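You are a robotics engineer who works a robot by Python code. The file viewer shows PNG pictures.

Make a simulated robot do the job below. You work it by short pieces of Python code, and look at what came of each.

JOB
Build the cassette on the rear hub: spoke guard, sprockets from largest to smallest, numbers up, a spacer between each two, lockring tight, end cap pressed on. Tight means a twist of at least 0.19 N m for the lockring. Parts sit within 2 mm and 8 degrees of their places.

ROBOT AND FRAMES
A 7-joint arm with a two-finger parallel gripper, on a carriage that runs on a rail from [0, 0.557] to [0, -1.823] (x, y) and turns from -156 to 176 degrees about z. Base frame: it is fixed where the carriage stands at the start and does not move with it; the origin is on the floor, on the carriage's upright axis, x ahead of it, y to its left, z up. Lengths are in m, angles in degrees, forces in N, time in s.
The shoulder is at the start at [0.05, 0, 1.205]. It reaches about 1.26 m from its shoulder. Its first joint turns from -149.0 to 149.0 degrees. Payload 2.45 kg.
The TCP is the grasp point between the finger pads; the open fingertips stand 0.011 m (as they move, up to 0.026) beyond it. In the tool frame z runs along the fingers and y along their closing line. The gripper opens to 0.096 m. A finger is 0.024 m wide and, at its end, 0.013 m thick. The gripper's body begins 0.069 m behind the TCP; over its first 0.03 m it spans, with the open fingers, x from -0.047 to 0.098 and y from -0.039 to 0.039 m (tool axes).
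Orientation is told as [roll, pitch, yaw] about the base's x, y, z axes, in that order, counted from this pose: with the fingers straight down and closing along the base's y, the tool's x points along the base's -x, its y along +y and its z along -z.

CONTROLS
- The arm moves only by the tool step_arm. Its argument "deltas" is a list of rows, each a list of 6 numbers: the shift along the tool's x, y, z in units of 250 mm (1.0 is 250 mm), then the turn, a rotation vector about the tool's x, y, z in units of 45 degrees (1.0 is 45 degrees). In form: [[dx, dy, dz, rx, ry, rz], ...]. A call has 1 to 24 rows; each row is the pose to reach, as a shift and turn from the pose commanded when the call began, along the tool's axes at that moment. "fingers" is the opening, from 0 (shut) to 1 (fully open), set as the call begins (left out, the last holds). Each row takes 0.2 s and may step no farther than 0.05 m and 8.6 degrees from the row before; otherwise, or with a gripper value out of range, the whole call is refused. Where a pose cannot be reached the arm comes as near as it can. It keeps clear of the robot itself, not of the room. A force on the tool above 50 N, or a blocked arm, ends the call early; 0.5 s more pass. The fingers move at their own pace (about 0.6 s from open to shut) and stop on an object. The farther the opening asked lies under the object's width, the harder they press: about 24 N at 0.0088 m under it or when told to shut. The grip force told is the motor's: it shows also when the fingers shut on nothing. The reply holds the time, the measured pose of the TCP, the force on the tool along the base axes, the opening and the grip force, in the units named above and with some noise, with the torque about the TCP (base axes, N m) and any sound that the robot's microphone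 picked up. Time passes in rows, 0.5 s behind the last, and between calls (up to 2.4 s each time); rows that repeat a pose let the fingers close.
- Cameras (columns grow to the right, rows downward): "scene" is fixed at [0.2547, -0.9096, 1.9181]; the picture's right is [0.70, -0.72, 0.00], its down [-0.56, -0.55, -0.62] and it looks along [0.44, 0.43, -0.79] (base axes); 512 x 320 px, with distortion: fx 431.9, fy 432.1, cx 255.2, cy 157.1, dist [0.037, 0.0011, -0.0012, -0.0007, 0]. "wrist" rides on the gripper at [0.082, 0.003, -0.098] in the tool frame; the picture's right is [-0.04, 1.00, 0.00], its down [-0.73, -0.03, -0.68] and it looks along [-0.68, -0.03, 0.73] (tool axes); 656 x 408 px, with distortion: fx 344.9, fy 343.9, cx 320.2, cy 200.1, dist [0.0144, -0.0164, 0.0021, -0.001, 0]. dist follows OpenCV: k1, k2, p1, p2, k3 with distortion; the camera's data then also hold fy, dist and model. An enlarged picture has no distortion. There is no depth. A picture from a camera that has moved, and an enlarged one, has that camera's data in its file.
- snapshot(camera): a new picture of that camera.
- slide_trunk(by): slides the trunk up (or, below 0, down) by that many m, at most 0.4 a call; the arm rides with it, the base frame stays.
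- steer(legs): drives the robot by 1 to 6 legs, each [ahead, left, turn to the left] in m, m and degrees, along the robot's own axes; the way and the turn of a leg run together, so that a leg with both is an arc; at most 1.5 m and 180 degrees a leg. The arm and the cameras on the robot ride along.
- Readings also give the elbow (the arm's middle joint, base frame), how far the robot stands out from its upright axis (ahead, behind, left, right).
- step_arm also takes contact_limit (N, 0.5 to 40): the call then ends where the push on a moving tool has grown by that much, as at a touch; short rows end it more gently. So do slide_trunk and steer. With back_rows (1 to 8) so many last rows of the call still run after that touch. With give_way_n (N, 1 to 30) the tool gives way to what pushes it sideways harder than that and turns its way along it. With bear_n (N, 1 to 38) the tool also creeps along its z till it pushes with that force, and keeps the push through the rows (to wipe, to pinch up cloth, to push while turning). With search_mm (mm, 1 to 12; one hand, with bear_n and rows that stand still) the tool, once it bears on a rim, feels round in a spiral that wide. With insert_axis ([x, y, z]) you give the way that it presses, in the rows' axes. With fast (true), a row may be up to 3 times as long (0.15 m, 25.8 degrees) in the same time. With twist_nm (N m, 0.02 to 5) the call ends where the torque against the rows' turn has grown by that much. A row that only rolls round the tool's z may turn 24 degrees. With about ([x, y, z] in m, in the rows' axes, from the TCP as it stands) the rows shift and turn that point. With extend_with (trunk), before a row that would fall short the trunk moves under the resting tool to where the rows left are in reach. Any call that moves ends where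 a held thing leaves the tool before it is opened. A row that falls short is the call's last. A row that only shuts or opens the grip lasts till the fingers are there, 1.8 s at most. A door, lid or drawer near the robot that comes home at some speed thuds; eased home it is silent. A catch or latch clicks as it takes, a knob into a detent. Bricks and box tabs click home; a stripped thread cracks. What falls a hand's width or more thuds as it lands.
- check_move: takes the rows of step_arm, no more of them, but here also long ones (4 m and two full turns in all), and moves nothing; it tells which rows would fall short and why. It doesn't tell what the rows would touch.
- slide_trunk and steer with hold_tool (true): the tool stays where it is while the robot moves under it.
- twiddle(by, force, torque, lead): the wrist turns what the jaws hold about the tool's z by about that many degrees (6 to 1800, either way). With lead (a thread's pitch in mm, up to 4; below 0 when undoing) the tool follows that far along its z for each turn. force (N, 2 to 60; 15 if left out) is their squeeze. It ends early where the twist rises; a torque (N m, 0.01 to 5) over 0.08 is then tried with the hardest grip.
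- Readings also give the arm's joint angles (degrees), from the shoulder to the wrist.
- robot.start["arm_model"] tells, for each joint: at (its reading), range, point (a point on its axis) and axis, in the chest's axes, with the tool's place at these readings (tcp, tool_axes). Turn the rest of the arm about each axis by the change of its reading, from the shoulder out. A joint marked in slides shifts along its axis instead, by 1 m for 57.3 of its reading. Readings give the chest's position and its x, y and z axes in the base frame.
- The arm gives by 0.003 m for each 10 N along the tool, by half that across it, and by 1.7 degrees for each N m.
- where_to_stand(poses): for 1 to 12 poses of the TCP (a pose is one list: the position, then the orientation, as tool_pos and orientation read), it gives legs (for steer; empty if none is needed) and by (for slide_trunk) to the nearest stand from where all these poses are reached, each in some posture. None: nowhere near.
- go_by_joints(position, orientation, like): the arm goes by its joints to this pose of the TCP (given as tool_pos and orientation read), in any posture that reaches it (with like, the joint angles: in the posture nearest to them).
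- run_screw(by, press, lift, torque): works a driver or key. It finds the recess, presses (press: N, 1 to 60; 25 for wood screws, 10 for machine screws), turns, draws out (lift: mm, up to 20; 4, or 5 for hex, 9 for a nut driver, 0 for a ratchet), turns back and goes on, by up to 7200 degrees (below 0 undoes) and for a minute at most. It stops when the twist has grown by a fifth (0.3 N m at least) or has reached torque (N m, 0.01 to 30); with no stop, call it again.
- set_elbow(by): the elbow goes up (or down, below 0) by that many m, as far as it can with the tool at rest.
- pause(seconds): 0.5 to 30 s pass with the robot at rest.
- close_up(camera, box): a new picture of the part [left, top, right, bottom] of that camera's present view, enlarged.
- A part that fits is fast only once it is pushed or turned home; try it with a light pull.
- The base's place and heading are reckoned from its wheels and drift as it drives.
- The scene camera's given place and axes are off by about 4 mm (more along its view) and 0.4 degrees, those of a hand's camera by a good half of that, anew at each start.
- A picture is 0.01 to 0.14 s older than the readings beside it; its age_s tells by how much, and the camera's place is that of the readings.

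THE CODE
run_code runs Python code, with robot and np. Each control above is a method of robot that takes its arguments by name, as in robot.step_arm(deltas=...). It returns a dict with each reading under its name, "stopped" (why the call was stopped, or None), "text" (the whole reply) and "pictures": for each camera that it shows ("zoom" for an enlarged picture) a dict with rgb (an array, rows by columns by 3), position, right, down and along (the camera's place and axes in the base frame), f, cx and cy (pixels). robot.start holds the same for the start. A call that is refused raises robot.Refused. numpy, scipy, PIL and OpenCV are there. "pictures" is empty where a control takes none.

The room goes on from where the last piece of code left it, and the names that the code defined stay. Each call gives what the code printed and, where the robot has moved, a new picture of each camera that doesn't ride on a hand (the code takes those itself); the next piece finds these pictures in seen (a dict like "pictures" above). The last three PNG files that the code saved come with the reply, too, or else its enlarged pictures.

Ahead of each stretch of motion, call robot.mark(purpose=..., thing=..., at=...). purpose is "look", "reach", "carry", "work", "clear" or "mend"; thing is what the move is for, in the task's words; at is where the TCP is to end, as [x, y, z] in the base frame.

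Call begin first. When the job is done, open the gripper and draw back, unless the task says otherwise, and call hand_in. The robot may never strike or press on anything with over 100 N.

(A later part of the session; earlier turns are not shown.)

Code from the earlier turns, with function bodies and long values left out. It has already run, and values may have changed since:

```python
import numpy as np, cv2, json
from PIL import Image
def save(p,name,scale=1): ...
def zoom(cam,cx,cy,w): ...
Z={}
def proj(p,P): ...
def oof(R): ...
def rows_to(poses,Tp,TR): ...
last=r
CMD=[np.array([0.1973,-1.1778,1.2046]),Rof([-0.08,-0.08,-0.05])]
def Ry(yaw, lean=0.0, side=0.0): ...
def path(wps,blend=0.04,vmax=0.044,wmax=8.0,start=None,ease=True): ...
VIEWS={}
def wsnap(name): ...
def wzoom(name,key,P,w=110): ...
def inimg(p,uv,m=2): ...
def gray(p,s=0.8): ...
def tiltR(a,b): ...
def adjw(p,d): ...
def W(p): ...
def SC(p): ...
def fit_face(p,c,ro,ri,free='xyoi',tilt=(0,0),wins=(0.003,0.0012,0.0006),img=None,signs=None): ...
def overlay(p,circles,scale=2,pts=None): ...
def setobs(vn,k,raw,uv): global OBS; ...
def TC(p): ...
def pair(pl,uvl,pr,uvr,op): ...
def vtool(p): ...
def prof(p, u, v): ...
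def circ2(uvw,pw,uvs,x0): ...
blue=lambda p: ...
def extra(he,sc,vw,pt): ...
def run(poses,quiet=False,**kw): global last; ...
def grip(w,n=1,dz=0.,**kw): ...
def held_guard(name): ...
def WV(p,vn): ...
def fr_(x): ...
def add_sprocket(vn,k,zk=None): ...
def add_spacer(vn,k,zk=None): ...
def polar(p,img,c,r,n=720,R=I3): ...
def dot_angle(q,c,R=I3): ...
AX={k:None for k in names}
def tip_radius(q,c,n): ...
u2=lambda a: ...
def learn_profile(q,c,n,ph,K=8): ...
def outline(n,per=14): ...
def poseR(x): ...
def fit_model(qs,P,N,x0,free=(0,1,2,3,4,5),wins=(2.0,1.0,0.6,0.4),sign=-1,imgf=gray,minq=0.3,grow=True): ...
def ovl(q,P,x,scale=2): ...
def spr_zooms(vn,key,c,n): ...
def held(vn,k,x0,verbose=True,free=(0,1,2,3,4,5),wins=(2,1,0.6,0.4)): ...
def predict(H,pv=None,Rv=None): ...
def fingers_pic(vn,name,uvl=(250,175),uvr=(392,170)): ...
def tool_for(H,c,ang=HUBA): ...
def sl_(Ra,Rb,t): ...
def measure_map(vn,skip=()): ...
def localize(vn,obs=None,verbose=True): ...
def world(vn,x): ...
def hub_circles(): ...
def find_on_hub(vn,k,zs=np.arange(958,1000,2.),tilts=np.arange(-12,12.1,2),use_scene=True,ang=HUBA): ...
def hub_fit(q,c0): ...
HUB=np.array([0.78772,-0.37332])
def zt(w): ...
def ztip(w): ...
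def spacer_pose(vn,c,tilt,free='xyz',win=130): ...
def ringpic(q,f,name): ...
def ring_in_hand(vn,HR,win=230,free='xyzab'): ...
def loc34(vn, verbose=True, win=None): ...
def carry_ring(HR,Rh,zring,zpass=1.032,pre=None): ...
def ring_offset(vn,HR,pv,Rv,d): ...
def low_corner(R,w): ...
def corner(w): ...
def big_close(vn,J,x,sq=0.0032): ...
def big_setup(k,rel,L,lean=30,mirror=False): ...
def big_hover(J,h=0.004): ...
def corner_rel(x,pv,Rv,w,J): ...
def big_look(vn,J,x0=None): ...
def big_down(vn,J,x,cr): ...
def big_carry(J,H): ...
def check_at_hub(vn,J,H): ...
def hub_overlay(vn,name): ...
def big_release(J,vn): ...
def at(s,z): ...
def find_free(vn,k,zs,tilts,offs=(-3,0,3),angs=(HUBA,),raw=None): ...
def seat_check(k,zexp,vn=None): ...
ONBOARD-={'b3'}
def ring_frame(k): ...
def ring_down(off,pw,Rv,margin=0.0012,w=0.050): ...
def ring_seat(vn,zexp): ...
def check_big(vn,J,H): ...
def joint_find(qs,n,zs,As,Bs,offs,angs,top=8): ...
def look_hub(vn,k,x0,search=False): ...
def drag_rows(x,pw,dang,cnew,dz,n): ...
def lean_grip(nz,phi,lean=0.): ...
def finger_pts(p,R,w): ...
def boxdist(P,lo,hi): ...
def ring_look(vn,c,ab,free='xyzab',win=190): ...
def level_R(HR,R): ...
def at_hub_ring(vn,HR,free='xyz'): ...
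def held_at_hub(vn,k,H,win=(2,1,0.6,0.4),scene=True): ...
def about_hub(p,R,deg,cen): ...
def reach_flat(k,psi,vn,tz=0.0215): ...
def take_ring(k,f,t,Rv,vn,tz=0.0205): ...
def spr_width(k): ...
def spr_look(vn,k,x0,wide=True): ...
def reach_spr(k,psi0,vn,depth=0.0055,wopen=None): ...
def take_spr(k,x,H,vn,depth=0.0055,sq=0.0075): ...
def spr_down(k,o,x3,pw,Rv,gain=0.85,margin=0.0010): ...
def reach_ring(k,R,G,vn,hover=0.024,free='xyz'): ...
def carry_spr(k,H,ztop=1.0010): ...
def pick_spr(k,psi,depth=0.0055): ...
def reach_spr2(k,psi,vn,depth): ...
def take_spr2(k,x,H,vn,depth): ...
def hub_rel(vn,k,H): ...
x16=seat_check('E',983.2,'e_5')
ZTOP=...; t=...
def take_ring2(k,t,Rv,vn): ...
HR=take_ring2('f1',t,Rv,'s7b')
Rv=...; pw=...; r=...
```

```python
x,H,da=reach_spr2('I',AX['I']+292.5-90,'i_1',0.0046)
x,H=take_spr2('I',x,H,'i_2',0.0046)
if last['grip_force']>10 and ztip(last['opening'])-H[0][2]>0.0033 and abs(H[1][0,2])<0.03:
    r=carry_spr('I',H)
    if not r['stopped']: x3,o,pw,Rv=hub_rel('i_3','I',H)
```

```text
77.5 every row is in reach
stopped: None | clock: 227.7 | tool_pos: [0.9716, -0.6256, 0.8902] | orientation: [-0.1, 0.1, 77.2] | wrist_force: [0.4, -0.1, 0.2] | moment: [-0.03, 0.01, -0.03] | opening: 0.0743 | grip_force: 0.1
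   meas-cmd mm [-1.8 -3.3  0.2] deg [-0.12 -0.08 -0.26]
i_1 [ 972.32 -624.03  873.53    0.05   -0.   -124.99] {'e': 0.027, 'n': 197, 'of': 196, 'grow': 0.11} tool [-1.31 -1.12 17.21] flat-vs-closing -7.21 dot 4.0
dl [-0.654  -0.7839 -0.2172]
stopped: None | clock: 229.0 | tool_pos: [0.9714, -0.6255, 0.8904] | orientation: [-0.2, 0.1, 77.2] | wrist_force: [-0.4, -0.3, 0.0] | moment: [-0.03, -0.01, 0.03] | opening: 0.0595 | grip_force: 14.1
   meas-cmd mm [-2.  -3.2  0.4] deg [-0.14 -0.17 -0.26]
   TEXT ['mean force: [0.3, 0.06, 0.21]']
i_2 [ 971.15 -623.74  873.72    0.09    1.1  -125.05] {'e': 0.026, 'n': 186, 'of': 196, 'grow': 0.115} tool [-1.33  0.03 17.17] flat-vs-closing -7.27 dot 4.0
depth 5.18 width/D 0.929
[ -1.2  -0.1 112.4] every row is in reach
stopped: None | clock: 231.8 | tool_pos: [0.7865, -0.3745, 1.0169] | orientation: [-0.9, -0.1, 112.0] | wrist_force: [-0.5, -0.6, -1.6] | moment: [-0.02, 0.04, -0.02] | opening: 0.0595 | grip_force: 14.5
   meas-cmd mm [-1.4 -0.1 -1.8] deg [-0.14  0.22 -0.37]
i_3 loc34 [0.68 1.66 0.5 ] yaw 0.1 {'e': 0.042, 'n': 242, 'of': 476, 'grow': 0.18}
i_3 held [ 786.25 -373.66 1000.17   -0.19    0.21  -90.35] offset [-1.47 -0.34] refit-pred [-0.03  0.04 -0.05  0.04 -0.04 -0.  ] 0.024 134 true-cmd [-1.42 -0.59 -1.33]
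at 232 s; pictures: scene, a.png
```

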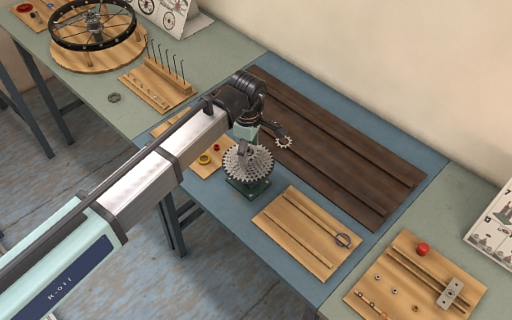

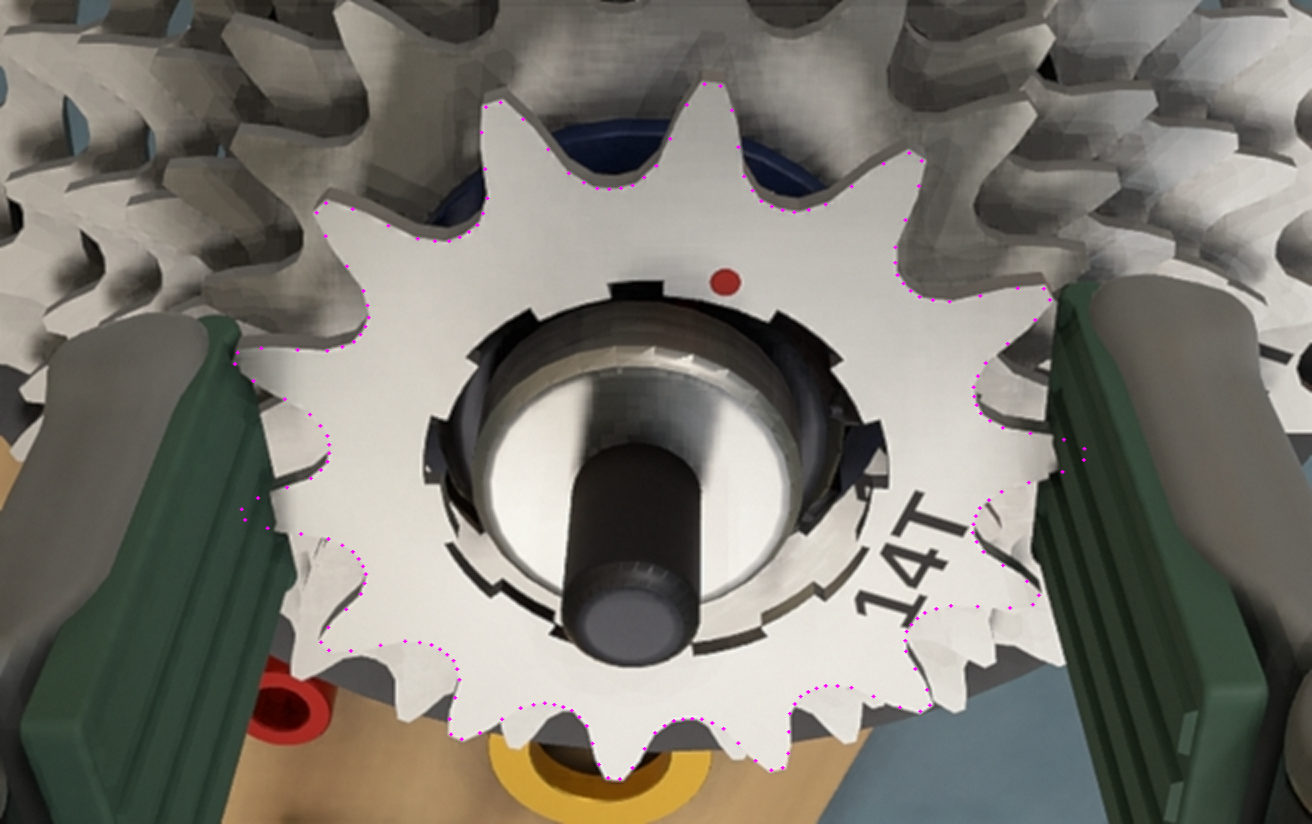

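```python
r=spr_down('I',[-0.95,-0.3],x3,pw,Rv,gain=1.0,margin=0.0001)
x3,o,pw,Rv=hub_rel('i_4','I',H)
```

```text
stopped: None | clock: 233.1 | tool_pos: [0.7882, -0.3736, 1.0064] | orientation: [-0.9, -0.2, 112.6] | wrist_force: [0.8, -0.3, 0.1] | moment: [0.01, 0.0, 0.0] | opening: 0.0595 | grip_force: 14.6
   meas-cmd mm [-0.7  0.5 -0.8] deg [-0.05  0.26 -0.12]
i_4 loc34 [-0.33  0.13  0.81] yaw 0.0 {'e': 0.051, 'n': 276, 'of': 476, 'grow': 0.21}
i_4 held [ 787.35 -373.34  990.11   -0.18    0.24  -89.76] offset [-0.37 -0.02] refit-pred [-0.03  0.05 -0.1   0.02 -0.04 -0.01] 0.02 126 true-cmd [-1.24 -0.57  0.09]
at 233 s; pictures: scene, a.png
```

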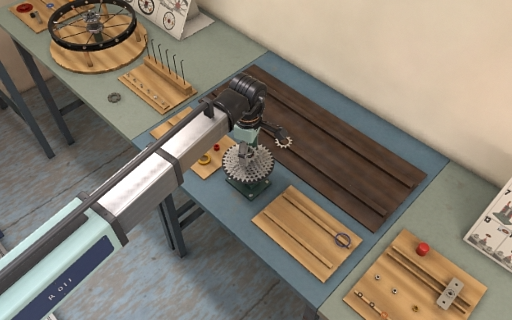

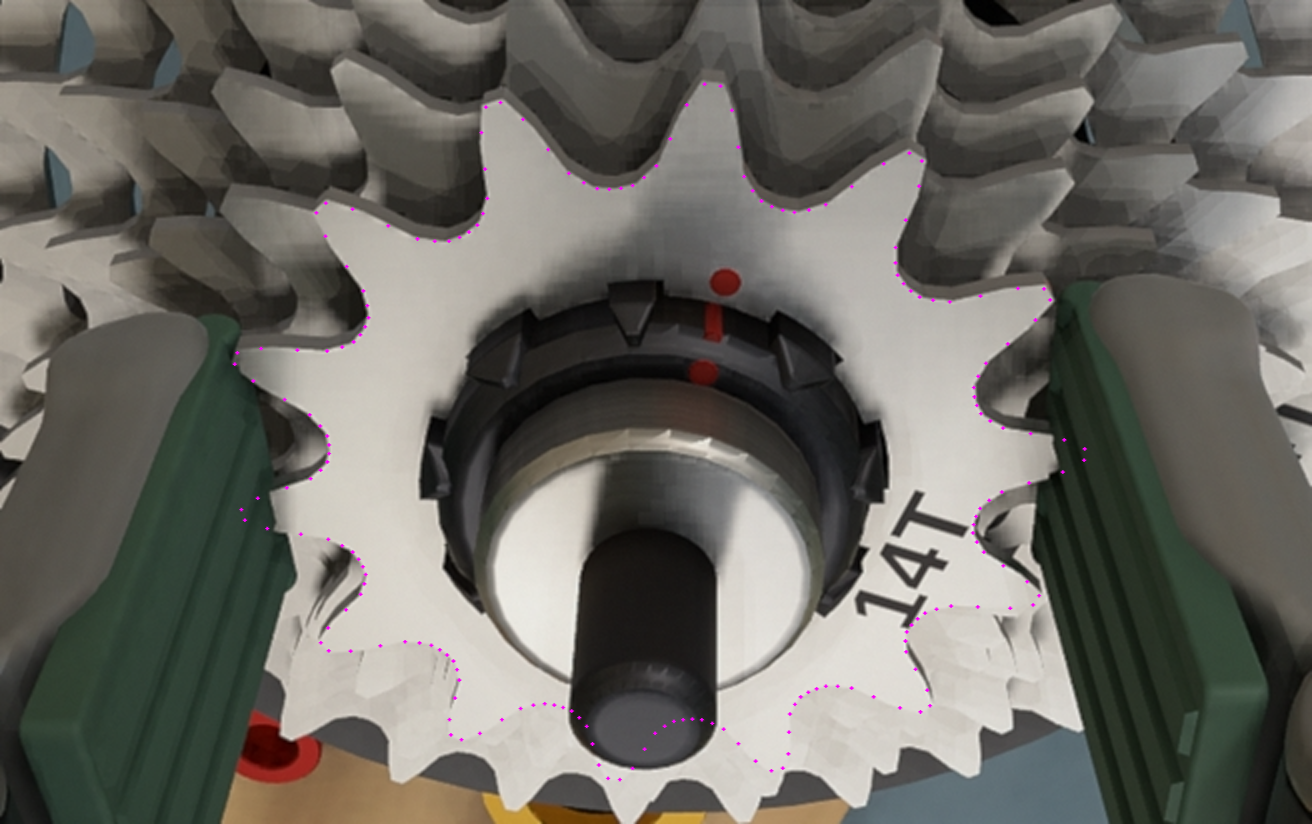

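```python
robot.mark(purpose='clear',thing='14T sprocket',at=(CMD[0]+[0,0,0.05]).tolist())
r=grip(0.069); wsnap('i_5'); loc34('i_5'); x14=seat_check('I',987.3,'i_5')
if abs(x14[2]-987.3)<0.6 and np.abs(x14[3:5]).max()<1:
    ZTOP=x14[2]/1000
    f,t,pv,Rv=reach_ring('b1',Ry(112.5),[0,0,0.0216],'s8a',hover=0.016,free='xyzab')
```

```text
stopped: None | clock: 234.0 | tool_pos: [0.7882, -0.3736, 1.0064] | orientation: [-0.9, -0.2, 112.6] | wrist_force: [-0.7, -0.1, -0.2] | moment: [-0.01, 0.02, 0.03] | opening: 0.0689 | grip_force: 0.1
   meas-cmd mm [-0.7  0.5 -0.8] deg [-0.05  0.26 -0.12]
   TEXT ['mean force: [0.03, -0.08, 0.12]']
i_5 loc34 [-0.29  0.17  0.63] yaw 0.0 {'e': 0.054, 'n': 267, 'of': 476, 'grow': 0.185}
seat 14 [ 787.42 -373.36  987.09   -0.03    0.01  -89.9 ] {'e': 0.037, 'n': 234, 'of': 392, 'grow': 0.113} dot [-85.2  17.4  50.7]
stopped: None | clock: 236.8 | tool_pos: [0.8216, -0.7006, 0.9078] | orientation: [0.0, -0.1, 112.1] | wrist_force: [0.5, 0.4, -0.4] | moment: [0.01, -0.02, -0.04] | opening: 0.0689 | grip_force: 0.0
   meas-cmd mm [-0.9 -3.3 -1. ] deg [ 0.09  0.04 -0.4 ]
s8ah x=823.54 y=-698.16 z=871.67 a=-0.16 b=-0.14 o=20.87 i=17.67 h=1.95 e=0.05 n=1321 tool [-0.9  -2.75 36.67] view-cmd [-1.1  -2.83 -0.45]
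stopped: None | clock: 237.7 | tool_pos: [0.8219, -0.6965, 0.892] | orientation: [-0.2, 0.3, 111.9] | wrist_force: [-0.5, -0.6, -0.8] | moment: [0.01, -0.01, 0.0] | opening: 0.0515 | grip_force: 0.1
   meas-cmd mm [-1.9 -0.3 -1.3] deg [-0.2 -0.3 -0.6]
s8a x=823.41 y=-697.28 z=869.75 a=0.24 b=-0.26 o=20.87 i=17.67 h=1.95 e=0.05 n=1014 tool [ 0.78 -1.45 22.79] view-cmd [-2.2  -0.86 -0.81]
at 238 s; pictures: scene, a.png
```

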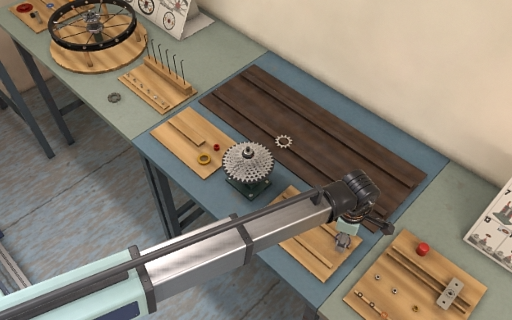

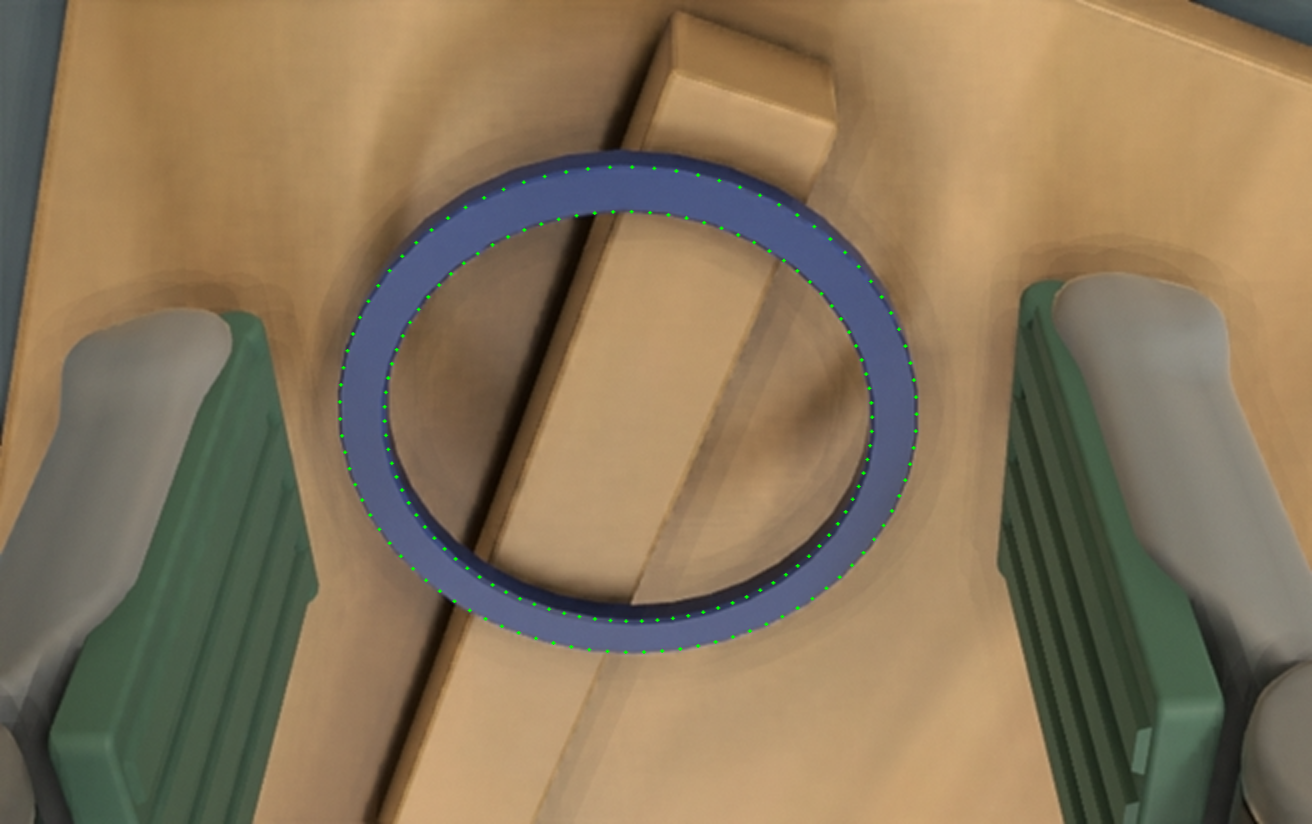

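```python
dl=np.array([0,-0.0009,0.0011]); r=run([(CMD[0]+CMD[1]@dl,CMD[1].copy())])
HR=take_ring2('b1',t-dl,Rv,'s8b')
if last['grip_force']>5 and HR[0][2]<0.0225 and abs(HR[1][0])<0.04:
    Rh=Ry(100); r=carry_ring(HR,Rh,1.0005)
    if not r['stopped']: c,c2,pw,Rv=at_hub_ring('s8c',HR); print('true-cmd',((pw-CMD[0])*1000).round(2))
```

```text
stopped: None | clock: 238.2 | tool_pos: [0.8226, -0.6966, 0.8917] | orientation: [-0.2, 0.3, 111.9] | wrist_force: [0.4, 0.0, -0.1] | moment: [0.0, 0.02, 0.01] | opening: 0.0515 | grip_force: 0.0
   meas-cmd mm [-2.1 -0.8 -0.5] deg [-0.2 -0.3 -0.6]
stopped: None | clock: 239.2 | tool_pos: [0.8226, -0.6965, 0.8918] | orientation: [0.0, -0.1, 112.0] | wrist_force: [-0.2, -0.2, 1.8] | moment: [-0.06, -0.03, 0.0] | opening: 0.0388 | grip_force: 11.4
   meas-cmd mm [-2.1 -0.7 -0.4] deg [ 0.09  0.04 -0.5 ]
   TEXT ['mean force: [0.09, 0.18, 0.37]']
s8b ring x=822.60 y=-697.50 z=869.69 a=0.19 b=-0.18 o=20.87 i=17.67 h=1.95 e=0.06 n=879 tool [ 0.34 -0.01 21.53]
stopped: None | clock: 242.0 | tool_pos: [0.786, -0.3745, 1.0213] | orientation: [0.0, 0.0, 99.7] | wrist_force: [0.3, -0.5, 0.6] | moment: [0.0, -0.05, 0.03] | opening: 0.0388 | grip_force: 11.0
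   meas-cmd mm [-1.7 -1.5 -0.7] deg [ 0.   0.  -0.3]
s8c ring x=786.61 y=-376.00 z=1000.95 a=0.06 b=-0.13 o=20.87 i=17.67 h=1.95 e=0.15 n=901 tool [ 0.77  0.08 20.86]
s8c loc34 [-0.44  0.33 -0.43] yaw 0.06 {'e': 0.054, 'n': 272, 'of': 476, 'grow': 0.222}
ring world [ 786.17 -375.68 1000.52] offset [-1.55 -2.36]
pred [ 786.18 -375.24  999.85] [-1.54 -1.92]
true-cmd [-1.51 -1.89 -0.65]
at 242 s; pictures: scene, b.png, a.png
```

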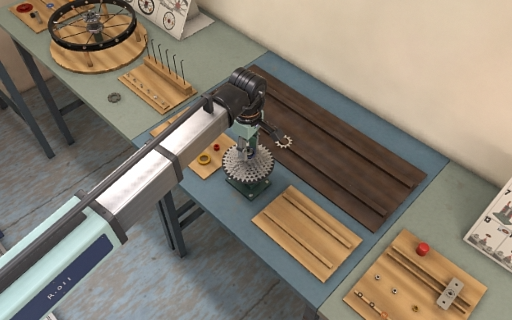

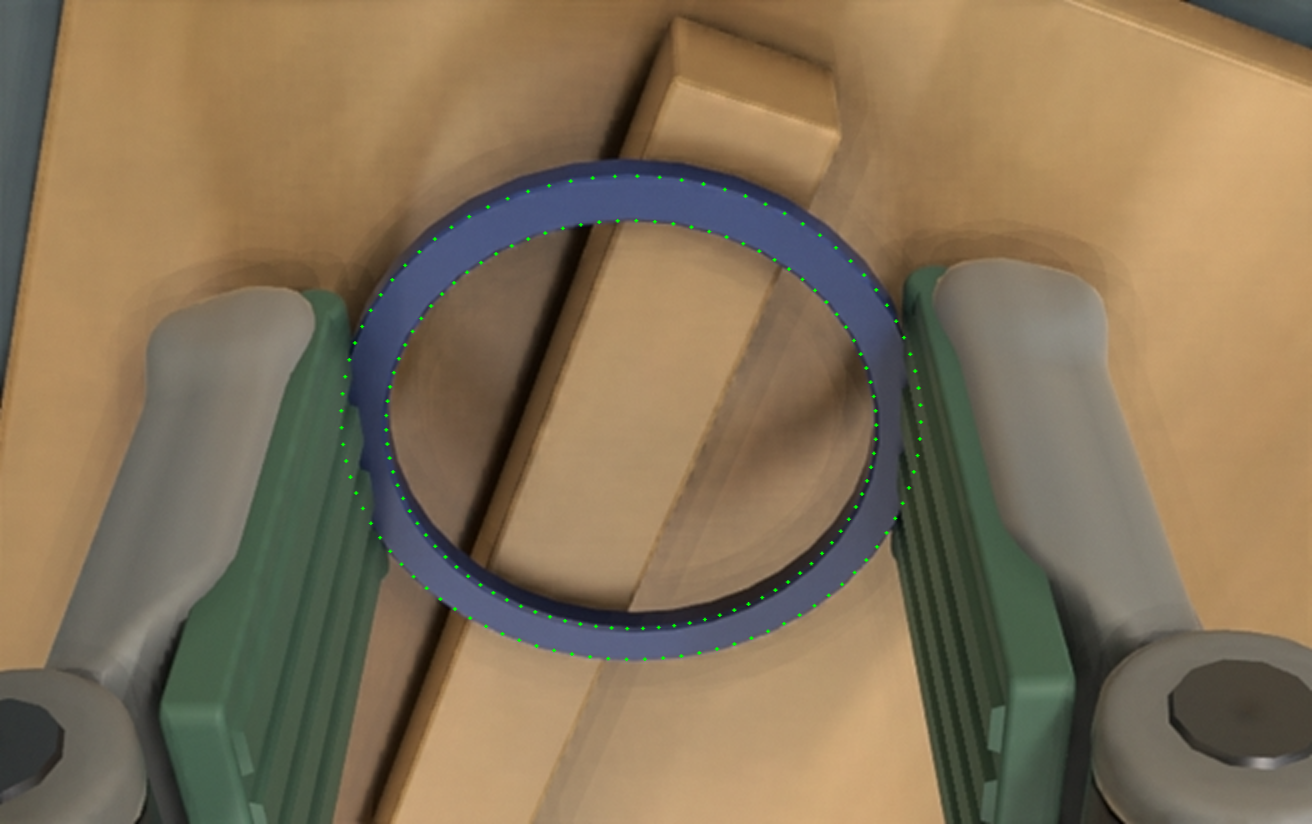

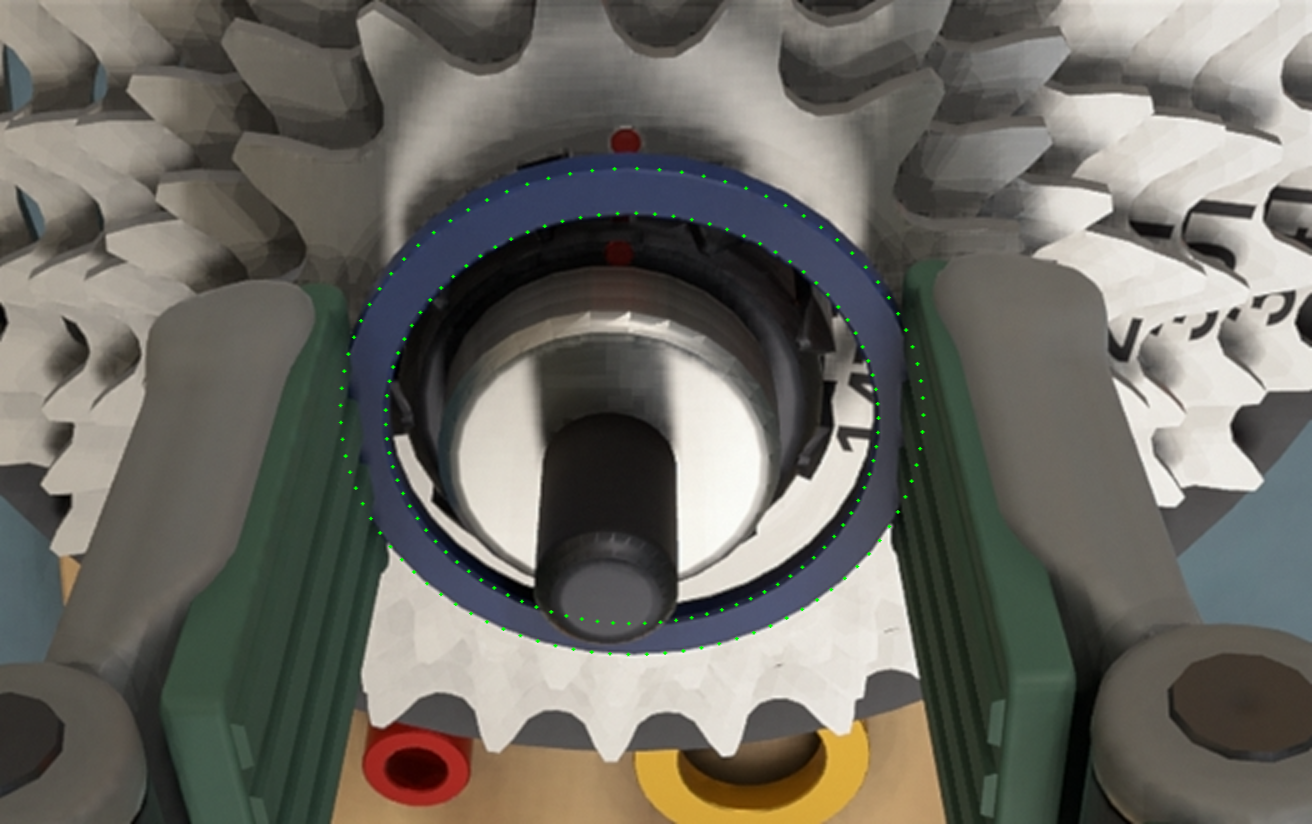

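```python
r=ring_down([-1.0,-1.15],pw,Rv,margin=0.0002)
c,c2,pw,Rv=at_hub_ring('s8d',HR); print('true-cmd',((pw-CMD[0])*1000).round(2))
if c2[2]<993.3 and np.hypot(*(c2[:2]-HUB*1000))<0.9:
    robot.mark(purpose='clear',thing='spacer',at=(CMD[0]+[0,0,0.05]).tolist())
    r=grip(0.051); f=ring_seat('s8e',ZTOP+0.0024)
```

```text
stopped: None | clock: 243.2 | tool_pos: [0.7878, -0.3748, 1.0141] | orientation: [0.0, -0.1, 99.7] | wrist_force: [-0.1, 1.2, 0.8] | moment: [0.03, 0.02, 0.04] | opening: 0.0388 | grip_force: 11.7
   meas-cmd mm [-0.9 -3.   0.4] deg [ 0.1   0.02 -0.3 ]
s8d ring x=787.16 y=-372.62 z=991.83 a=-0.01 b=-0.09 o=20.87 i=17.67 h=1.95 e=0.11 n=603 tool [-0.25  0.03 21.98]
s8d loc34 [ 0.19 -0.2   0.35] yaw 0.17 {'e': 0.055, 'n': 277, 'of': 476, 'grow': 0.208}
ring world [ 787.35 -372.83  992.18] offset [-0.37  0.49]
pred [ 787.49 -373.41  992.63] [-0.23 -0.09]
true-cmd [-1.19 -1.18  0.42]
stopped: None | clock: 243.8 | tool_pos: [0.7878, -0.375, 1.0141] | orientation: [0.0, 0.0, 99.7] | wrist_force: [-0.4, 0.0, -0.2] | moment: [0.0, 0.02, 0.0] | opening: 0.0505 | grip_force: 0.0
   meas-cmd mm [-0.9 -3.2  0.4] deg [ 0.   0.  -0.3]
   TEXT ['mean force: [0.26, 0.54, 0.13]']
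s8e loc34 [ 0.22 -0.2   0.36] yaw 0.18 {'e': 0.044, 'n': 276, 'of': 476, 'grow': 0.192}
ring seat x=787.72 y=-373.32 z=989.29 a=0.00 b=0.00 o=20.87 i=17.67 h=1.95 e=0.16 n=820
at 244 s; pictures: scene, a.png
```

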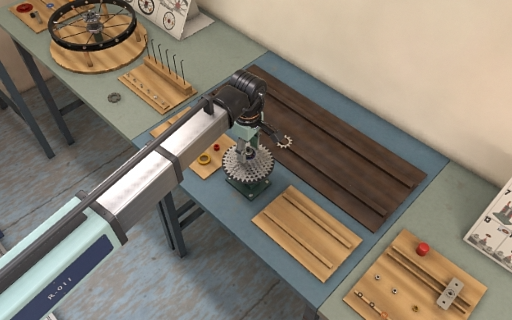

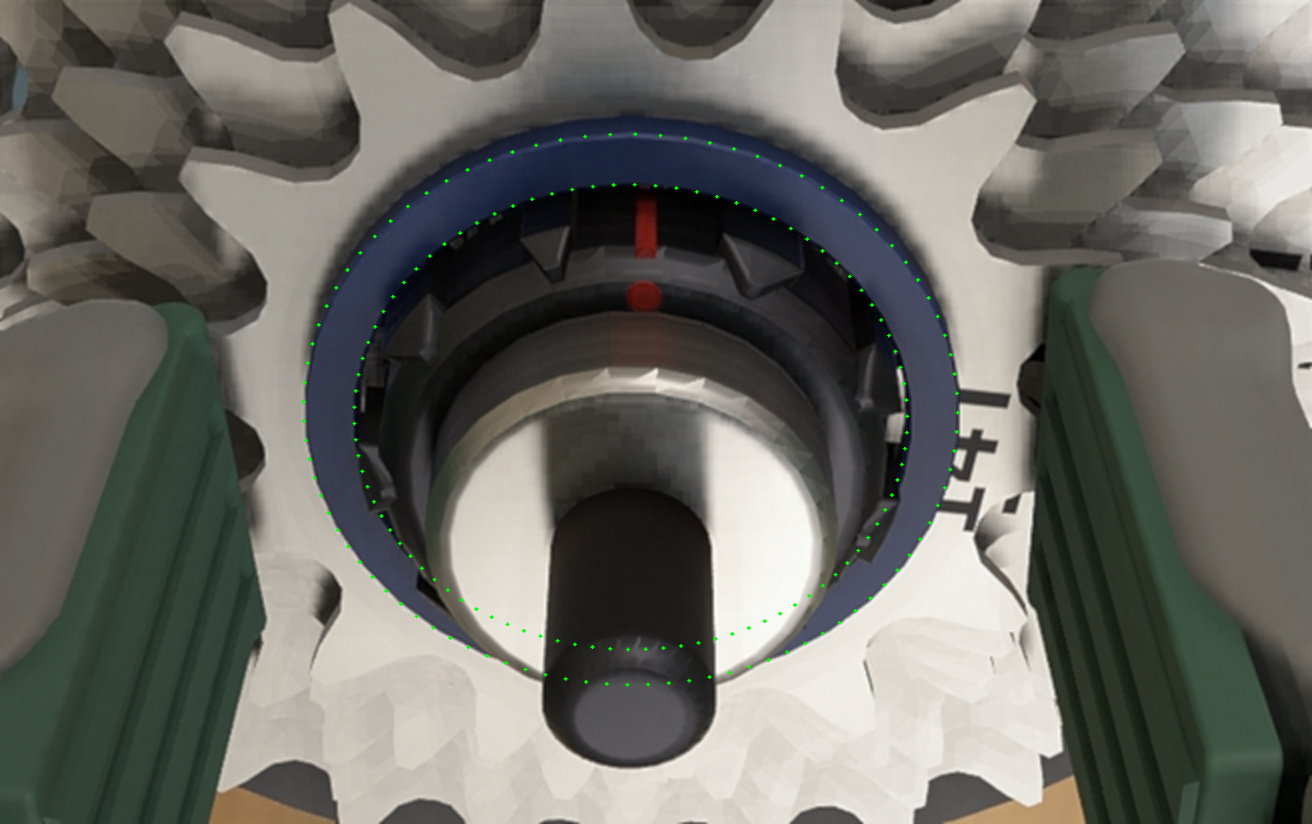

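```python
x,H,da=reach_spr2('G',AX['G']+202.5-90,'g_1',0.0036)
x,H=take_spr2('G',x,H,'g_2',0.0036)
if last['grip_force']>10 and ztip(last['opening'])-H[0][2]>0.0030 and abs(H[1][0,2])<0.03:
    r=carry_spr('G',H)
    if not r['stopped']: x3,o,pw,Rv=hub_rel('g_3','G',H)
```

```text
93.3 every row is in reach
stopped: None | clock: 246.1 | tool_pos: [0.9681, -0.3507, 0.8898] | orientation: [0.1, 0.1, 93.1] | wrist_force: [-0.4, -0.8, 0.3] | moment: [-0.02, 0.01, -0.02] | opening: 0.0665 | grip_force: 0.0
   meas-cmd mm [-2.3 -1.4 -2.8] deg [-0.11  0.09 -0.24]
g_1 [ 969.11 -352.17  872.5     0.05   -0.02  -19.13] {'e': 0.024, 'n': 169, 'of': 168, 'grow': 0.13} tool [ 0.46 -1.5  18.14] flat-vs-closing -7.16 dot 4.0
dl [ 0.2288 -1.0523 -1.3508]
stopped: None | clock: 246.9 | tool_pos: [0.9704, -0.3507, 0.8931] | orientation: [0.0, 0.1, 93.1] | wrist_force: [-0.5, 0.3, 0.3] | moment: [0.04, 0.01, -0.03] | opening: 0.0665 | grip_force: 0.0
   meas-cmd mm [-1.1 -1.2 -0.9] deg [-0.1  -0.01 -0.24]
stopped: None | clock: 247.5 | tool_pos: [0.9706, -0.3507, 0.8928] | orientation: [0.1, 0.1, 93.1] | wrist_force: [0.3, -0.2, -0.7] | moment: [0.02, -0.03, -0.02] | opening: 0.0441 | grip_force: 0.1
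   meas-cmd mm [-0.9 -1.2 -1.2] deg [-0.11  0.09 -0.24]
   TEXT ['mean force: [-0.34, -0.37, 0.03]']
g_2 [ 971.2  -353.31  876.08   -1.45    4.25  -24.18] {'e': 0.157, 'n': 75, 'of': 168, 'grow': -0.14} tool [ 2.37 -0.79 17.64] flat-vs-closing -12.25 dot -74.1
depth 7.45 width/D 0.787
at 248 s; pictures: scene, a.png
```

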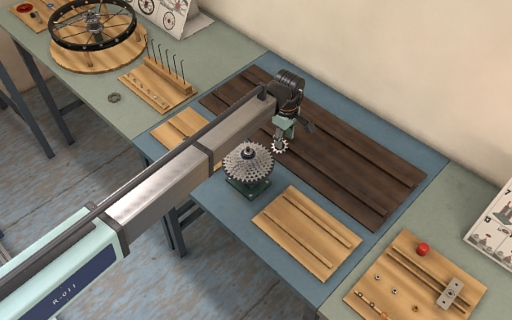

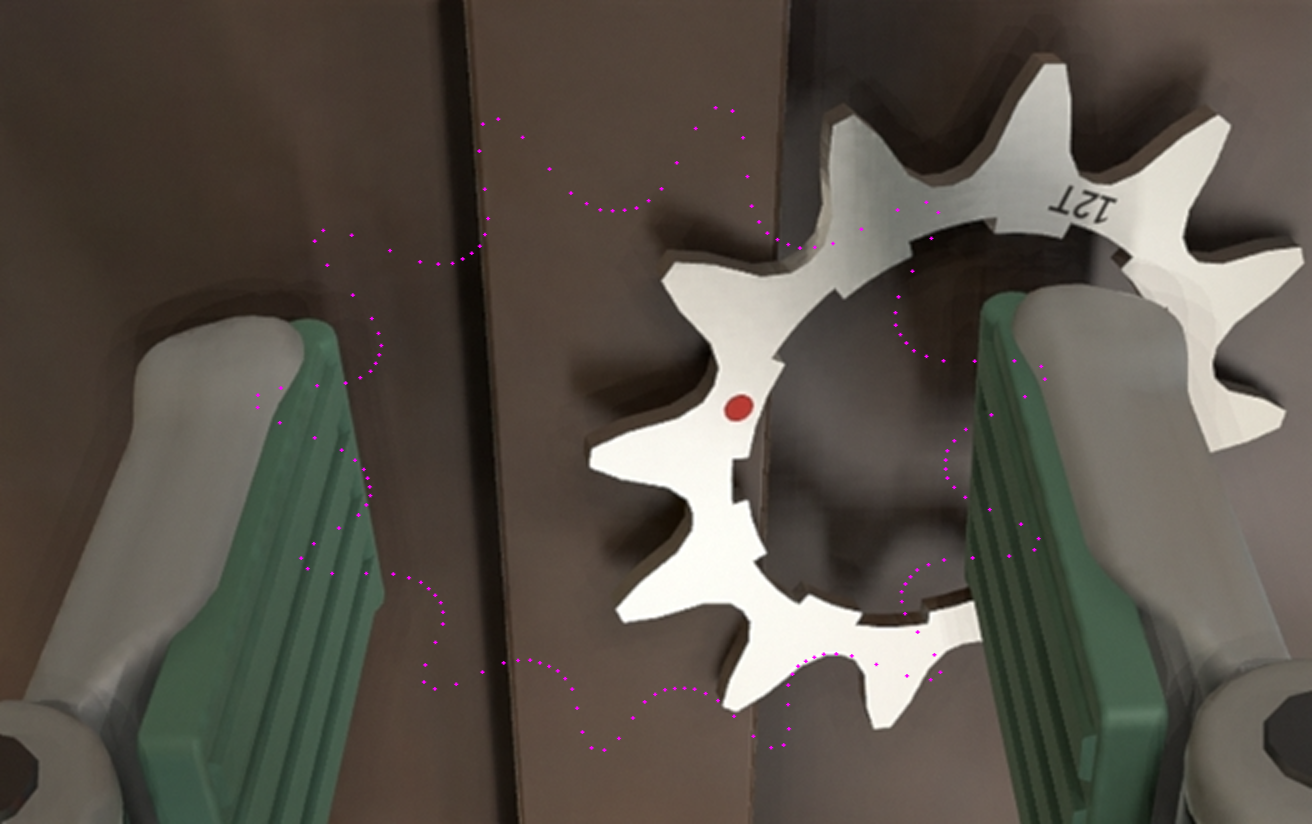

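```python
def free_find(qs,n,C,As,Bs,angs,top=8):
    P,N=outline(n); P2,N2=P[::2],N[::2]; G=[]
    for q in qs:
        g=gray(q,2.0); gy,gx=np.gradient(g); G.append((gx,gy))
    best=[]
    for ang in angs:
      for a in As:
        for b in Bs:
            R=poseR([0,0,0,a,b,ang]); X0=P2@R.T; X=(C[:,None]+X0[None]).reshape(-1,3); s=0
            for q,(gx,gy) in zip(qs,G):
                u=proj(q,X); n_=proj(q,C[0]+X0+N2@R.T*0.0003)-proj(q,C[0]+X0); n_/=np.linalg.norm(n_,axis=1)[:,None]
                ui=np.clip(np.round(u).astype(int),0,[gx.shape[1]-1,gx.shape[0]-1])
                v=-(gx[ui[:,1],ui[:,0]].reshape(len(C),-1)*n_[:,0]+gy[ui[:,1],ui[:,0]].reshape(len(C),-1)*n_[:,1])
                s=s+(np.clip(v,-12,12)*inimg(q,u).reshape(len(C),-1)).mean(1)
            j=s.argmax(); best.append((s[j],*C[j]*1000,a,b,ang))
    best.sort(reverse=True); res=[]
    for bb in best[:top]:
        x,i=fit_model(qs,P,N,bb[1:],wins=(2,1.5,1,0.6,0.4)); res.append((i['e']/i['n'],x,i))
    res.sort(key=lambda t:t[0])
    for _,x,i in res[:3]:
        nz=poseR(x)[:,2]; print(x.round(2),i,'tilt',round(np.degrees(np.arccos(nz[2])),1),'high',round(np.degrees(np.arctan2(-nz[1],-nz[0])),1))
    return res[0][1]
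p=wsnap('g_3'); save(p,'c.png',2); qw=W(wzoom('g_3','G',(385,160),260)); Z['t']=zoom('scene',281,146,50); qs=[qw,SC(Z['t'])]
C=np.array([[x_,y_,z_] for x_ in np.arange(0.940,0.955,0.002) for y_ in np.arange(-0.360,-0.347,0.002) for z_ in (0.866,0.868,0.870)])
x=free_find([qw],12,C,(-4,0,4),np.arange(-24,-9,3),np.arange(-34,-4,3.))
P,N=outline(12); Image.fromarray(ovl(qw,P,x)).save('a.png'); Image.fromarray(ovl(qs[1],P,x)).save('b.png')
print('dot',dot_angle(qw,x[:3]/1000,tiltR(x[3],x[4]))); pv,Rv=vtool(p); print(pv,CMD[0])
```

```text
[ 948.95 -352.31  869.69    0.    -17.42  -22.44] {'e': 0.027, 'n': 135, 'of': 168, 'grow': 0.129} tilt 17.4 high 0.0
[ 948.95 -352.31  869.69    0.    -17.42  -22.44] {'e': 0.027, 'n': 135, 'of': 168, 'grow': 0.129} tilt 17.4 high 0.0
[ 948.95 -352.31  869.69    0.    -17.42  -22.44] {'e': 0.027, 'n': 135, 'of': 168, 'grow': 0.129} tilt 17.4 high 0.0
dot (np.float64(-18.421125102321735), np.float64(17.98094224350369), np.float64(47.86867489965519))
[ 0.9703 -0.351   0.8937] [ 0.9715 -0.3495  0.894 ]
at 248 s; pictures: c.png, a.png, b.png
```

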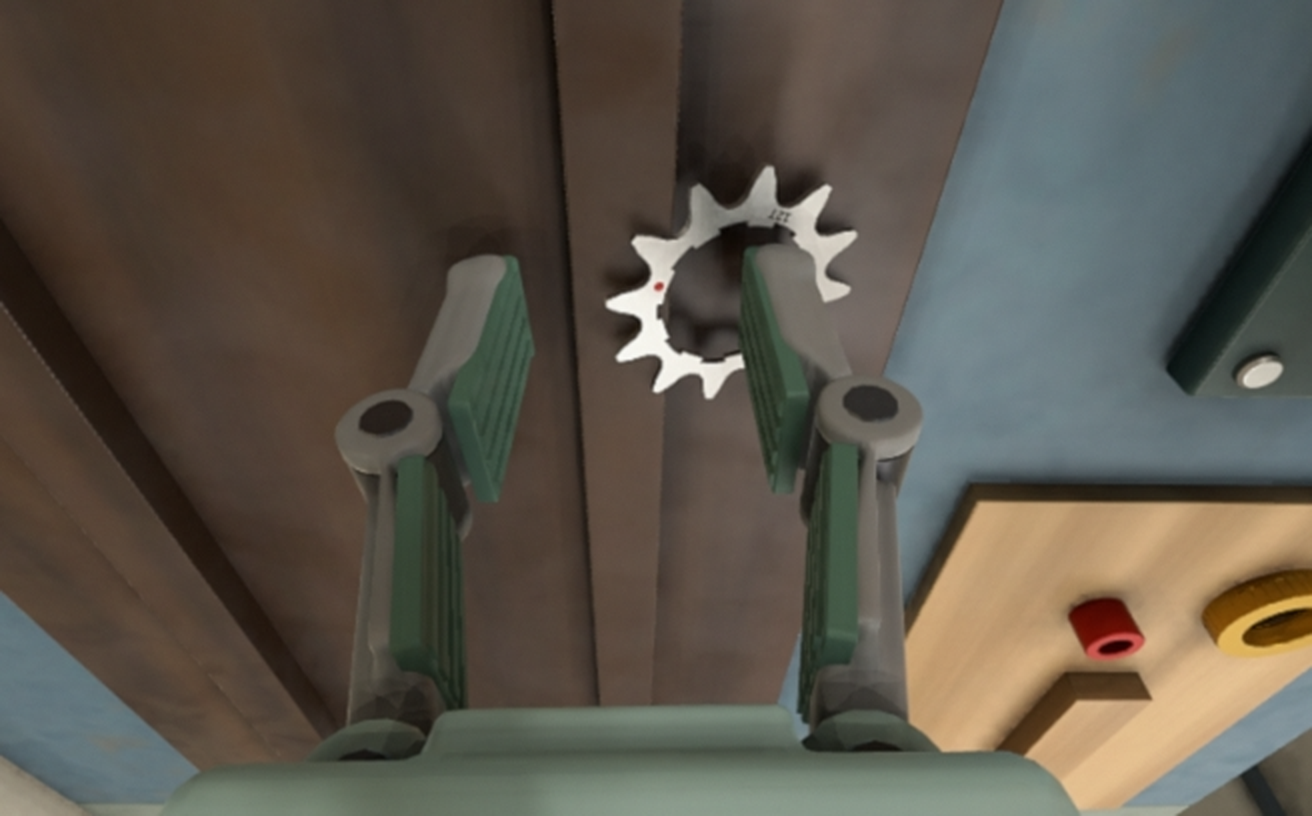

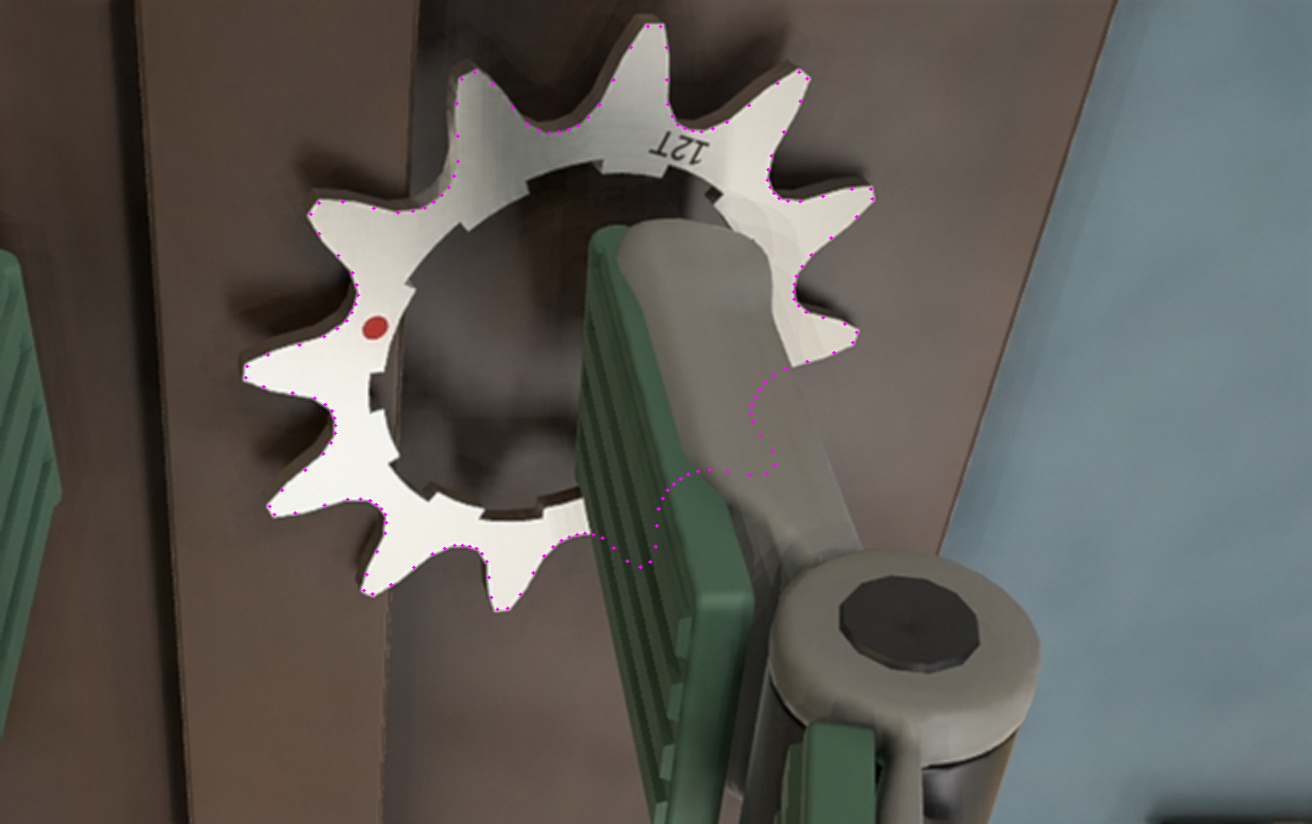

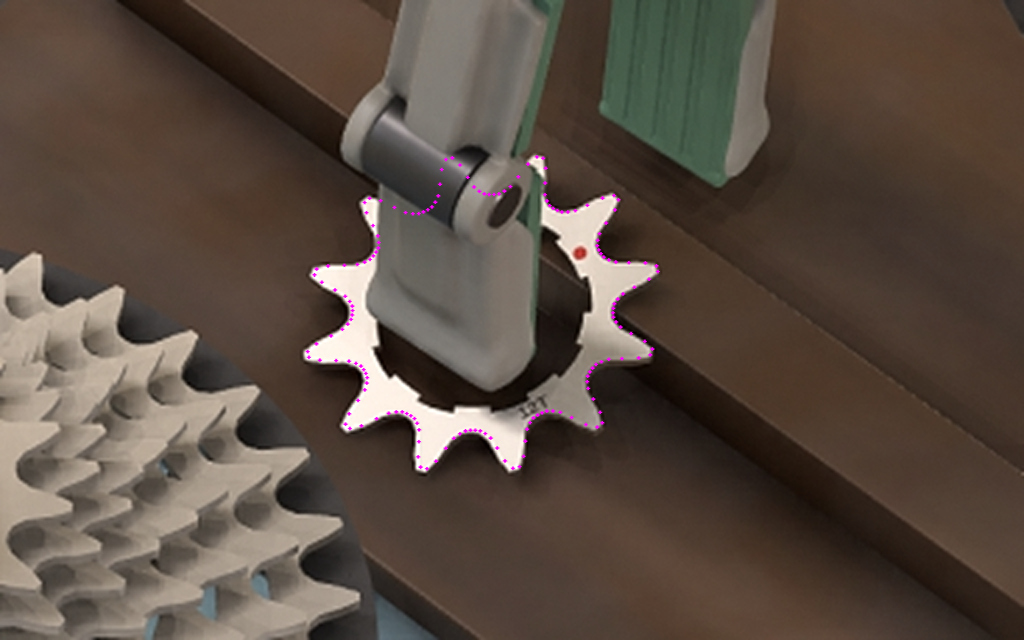

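```python
xG=x.copy(); cG=xG[:3]/1000; wG=0.052
print([l for l in last['text'].split('\n') if 'joint' in l])
for psi in (180,178,176):
    Rg=tiltR(xG[3],xG[4])@Ry(psi); G=np.array([0.0012,0,ztip(wG)-0.0046]); tp=cG-Rg@G; hv=tp-Rg[:,2]*0.016
    c0=CMD[0].copy(); R0_=CMD[1].copy()
    wps=[(c0+[-0.002,0,0.021],sl_(R0_,Rg,0.12)),(hv+[0.002,0,0.008],sl_(R0_,Rg,0.85)),(hv,Rg)]
    print(psi,oof(Rg),tp,robot.check_move(deltas=rows_to(wps+[(tp,Rg)],*CMD))['text'])
th=np.array([[x_,y_,z_] for x_ in np.linspace(-0.047,0.098,12) for y_ in np.linspace(-0.039,0.039,9) for z_ in np.linspace(-0.069,-0.12,12)])
prof=[(0.945,0.9535,0.075),(0.955,0.9575,0.0724),(0.9595,0.962,0.0643),(0.964,0.9705,0.0562),(0.97,0.992,0.045),(0.99,1.017,0.018)]
def stack_clear(p,R,pts=th):
    Q=p+pts@R.T; r_=np.linalg.norm(Q[:,:2]-HUB,axis=1)
    return min(np.hypot(np.maximum(r_-rr,0),np.maximum(np.maximum(a-Q[:,2],Q[:,2]-b),0)).min() for a,b,rr in prof)
print([round(stack_clear(p_,R_)*1000,1) for p_,R_ in path(wps+[(tp,Rg)],blend=0.006)])
```

```text
['joint angles: [-6.6, 84.1, 13.5, 13.5, -0.1, -84.2, -86.4]', "joints allow a turn about the tool's z of: [250.0, -80.0]"]
180 [ -0.0016  17.4181 179.9997] [ 0.942  -0.3523  0.8877] every row is in reach
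178 [ -0.6289  17.407  177.9037] [ 0.942  -0.3523  0.8877] every row is in reach
176 [ -1.2553  17.3742 175.8082] [ 0.942  -0.3522  0.8877] every row is in reach
[np.float64(71.9), np.float64(69.5), np.float64(62.0), np.float64(51.6), np.float64(41.6), np.float64(32.5), np.float64(24.6), np.float64(17.9), np.float64(13.6), np.float64(11.7), np.float64(7.3), np.float64(7.7), np.float64(7.3)]
at 248 s; pictures: scene
```

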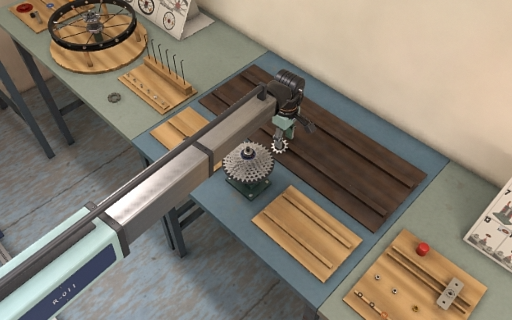

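```python
Rg=Ry(179.5,13); G=np.array([0.0008,0,ztip(wG)-0.0046]); tp=cG-Rg@G; hv=tp-Rg[:,2]*0.012
c0=CMD[0].copy(); R0_=CMD[1].copy()
wps=[(c0+[-0.002,0,0.021],sl_(R0_,Rg,0.12)),(hv+[0.003,0,0.012],sl_(R0_,Rg,0.85)),(hv,Rg)]
ps=path(wps,blend=0.006); print([round(stack_clear(p_,R_)*1000,1) for p_,R_ in ps+[(tp,Rg)]],[round((p_[2]+low_corner(R_,0.064))*1000,1) for p_,R_ in ps])
robot.mark(purpose='mend',thing='12T sprocket',at=tp.tolist())
r=run(ps,fingers=0.064/0.096)
x,H,da=spr_look('g_4','G',xG); print('want',G*1000); save(VIEWS['g_4'],'b.png',2)
Z['t']=zoom('scene',268,140,110); save(Z['t'],'c.png',2)
```

```text
[np.float64(72.1), np.float64(70.5), np.float64(63.8), np.float64(54.8), np.float64(46.1), np.float64(38.5), np.float64(32.0), np.float64(26.8), np.float64(23.7), np.float64(22.6), np.float64(19.3), np.float64(17.6), np.float64(17.2), np.float64(17.3)] [np.float64(879.9), np.float64(891.4), np.float64(891.5), np.float64(891.0), np.float64(890.3), np.float64(889.7), np.float64(889.1), np.float64(888.7), np.float64(888.4), np.float64(888.0), np.float64(884.2), np.float64(878.9), np.float64(876.6)]
stopped: None | clock: 250.7 | tool_pos: [0.9417, -0.3544, 0.8998] | orientation: [0.2, 12.8, 179.2] | wrist_force: [-0.6, -0.6, 0.0] | moment: [-0.01, 0.0, 0.03] | opening: 0.0632 | grip_force: 0.2
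   meas-cmd mm [ 0.6 -2.2 -0.1] deg [-0.19  0.2  -0.34]
g_4 [ 948.99 -352.3   867.51    0.02  -17.53  -22.5 ] {'e': 0.029, 'n': 167, 'of': 168, 'grow': 0.129} tool [ 1.19 -3.71 31.87] flat-vs-closing -6.6 dot 4.0
want [ 0.8     0.     19.2337]
at 251 s; pictures: scene, a.png, b.png, c.png
```

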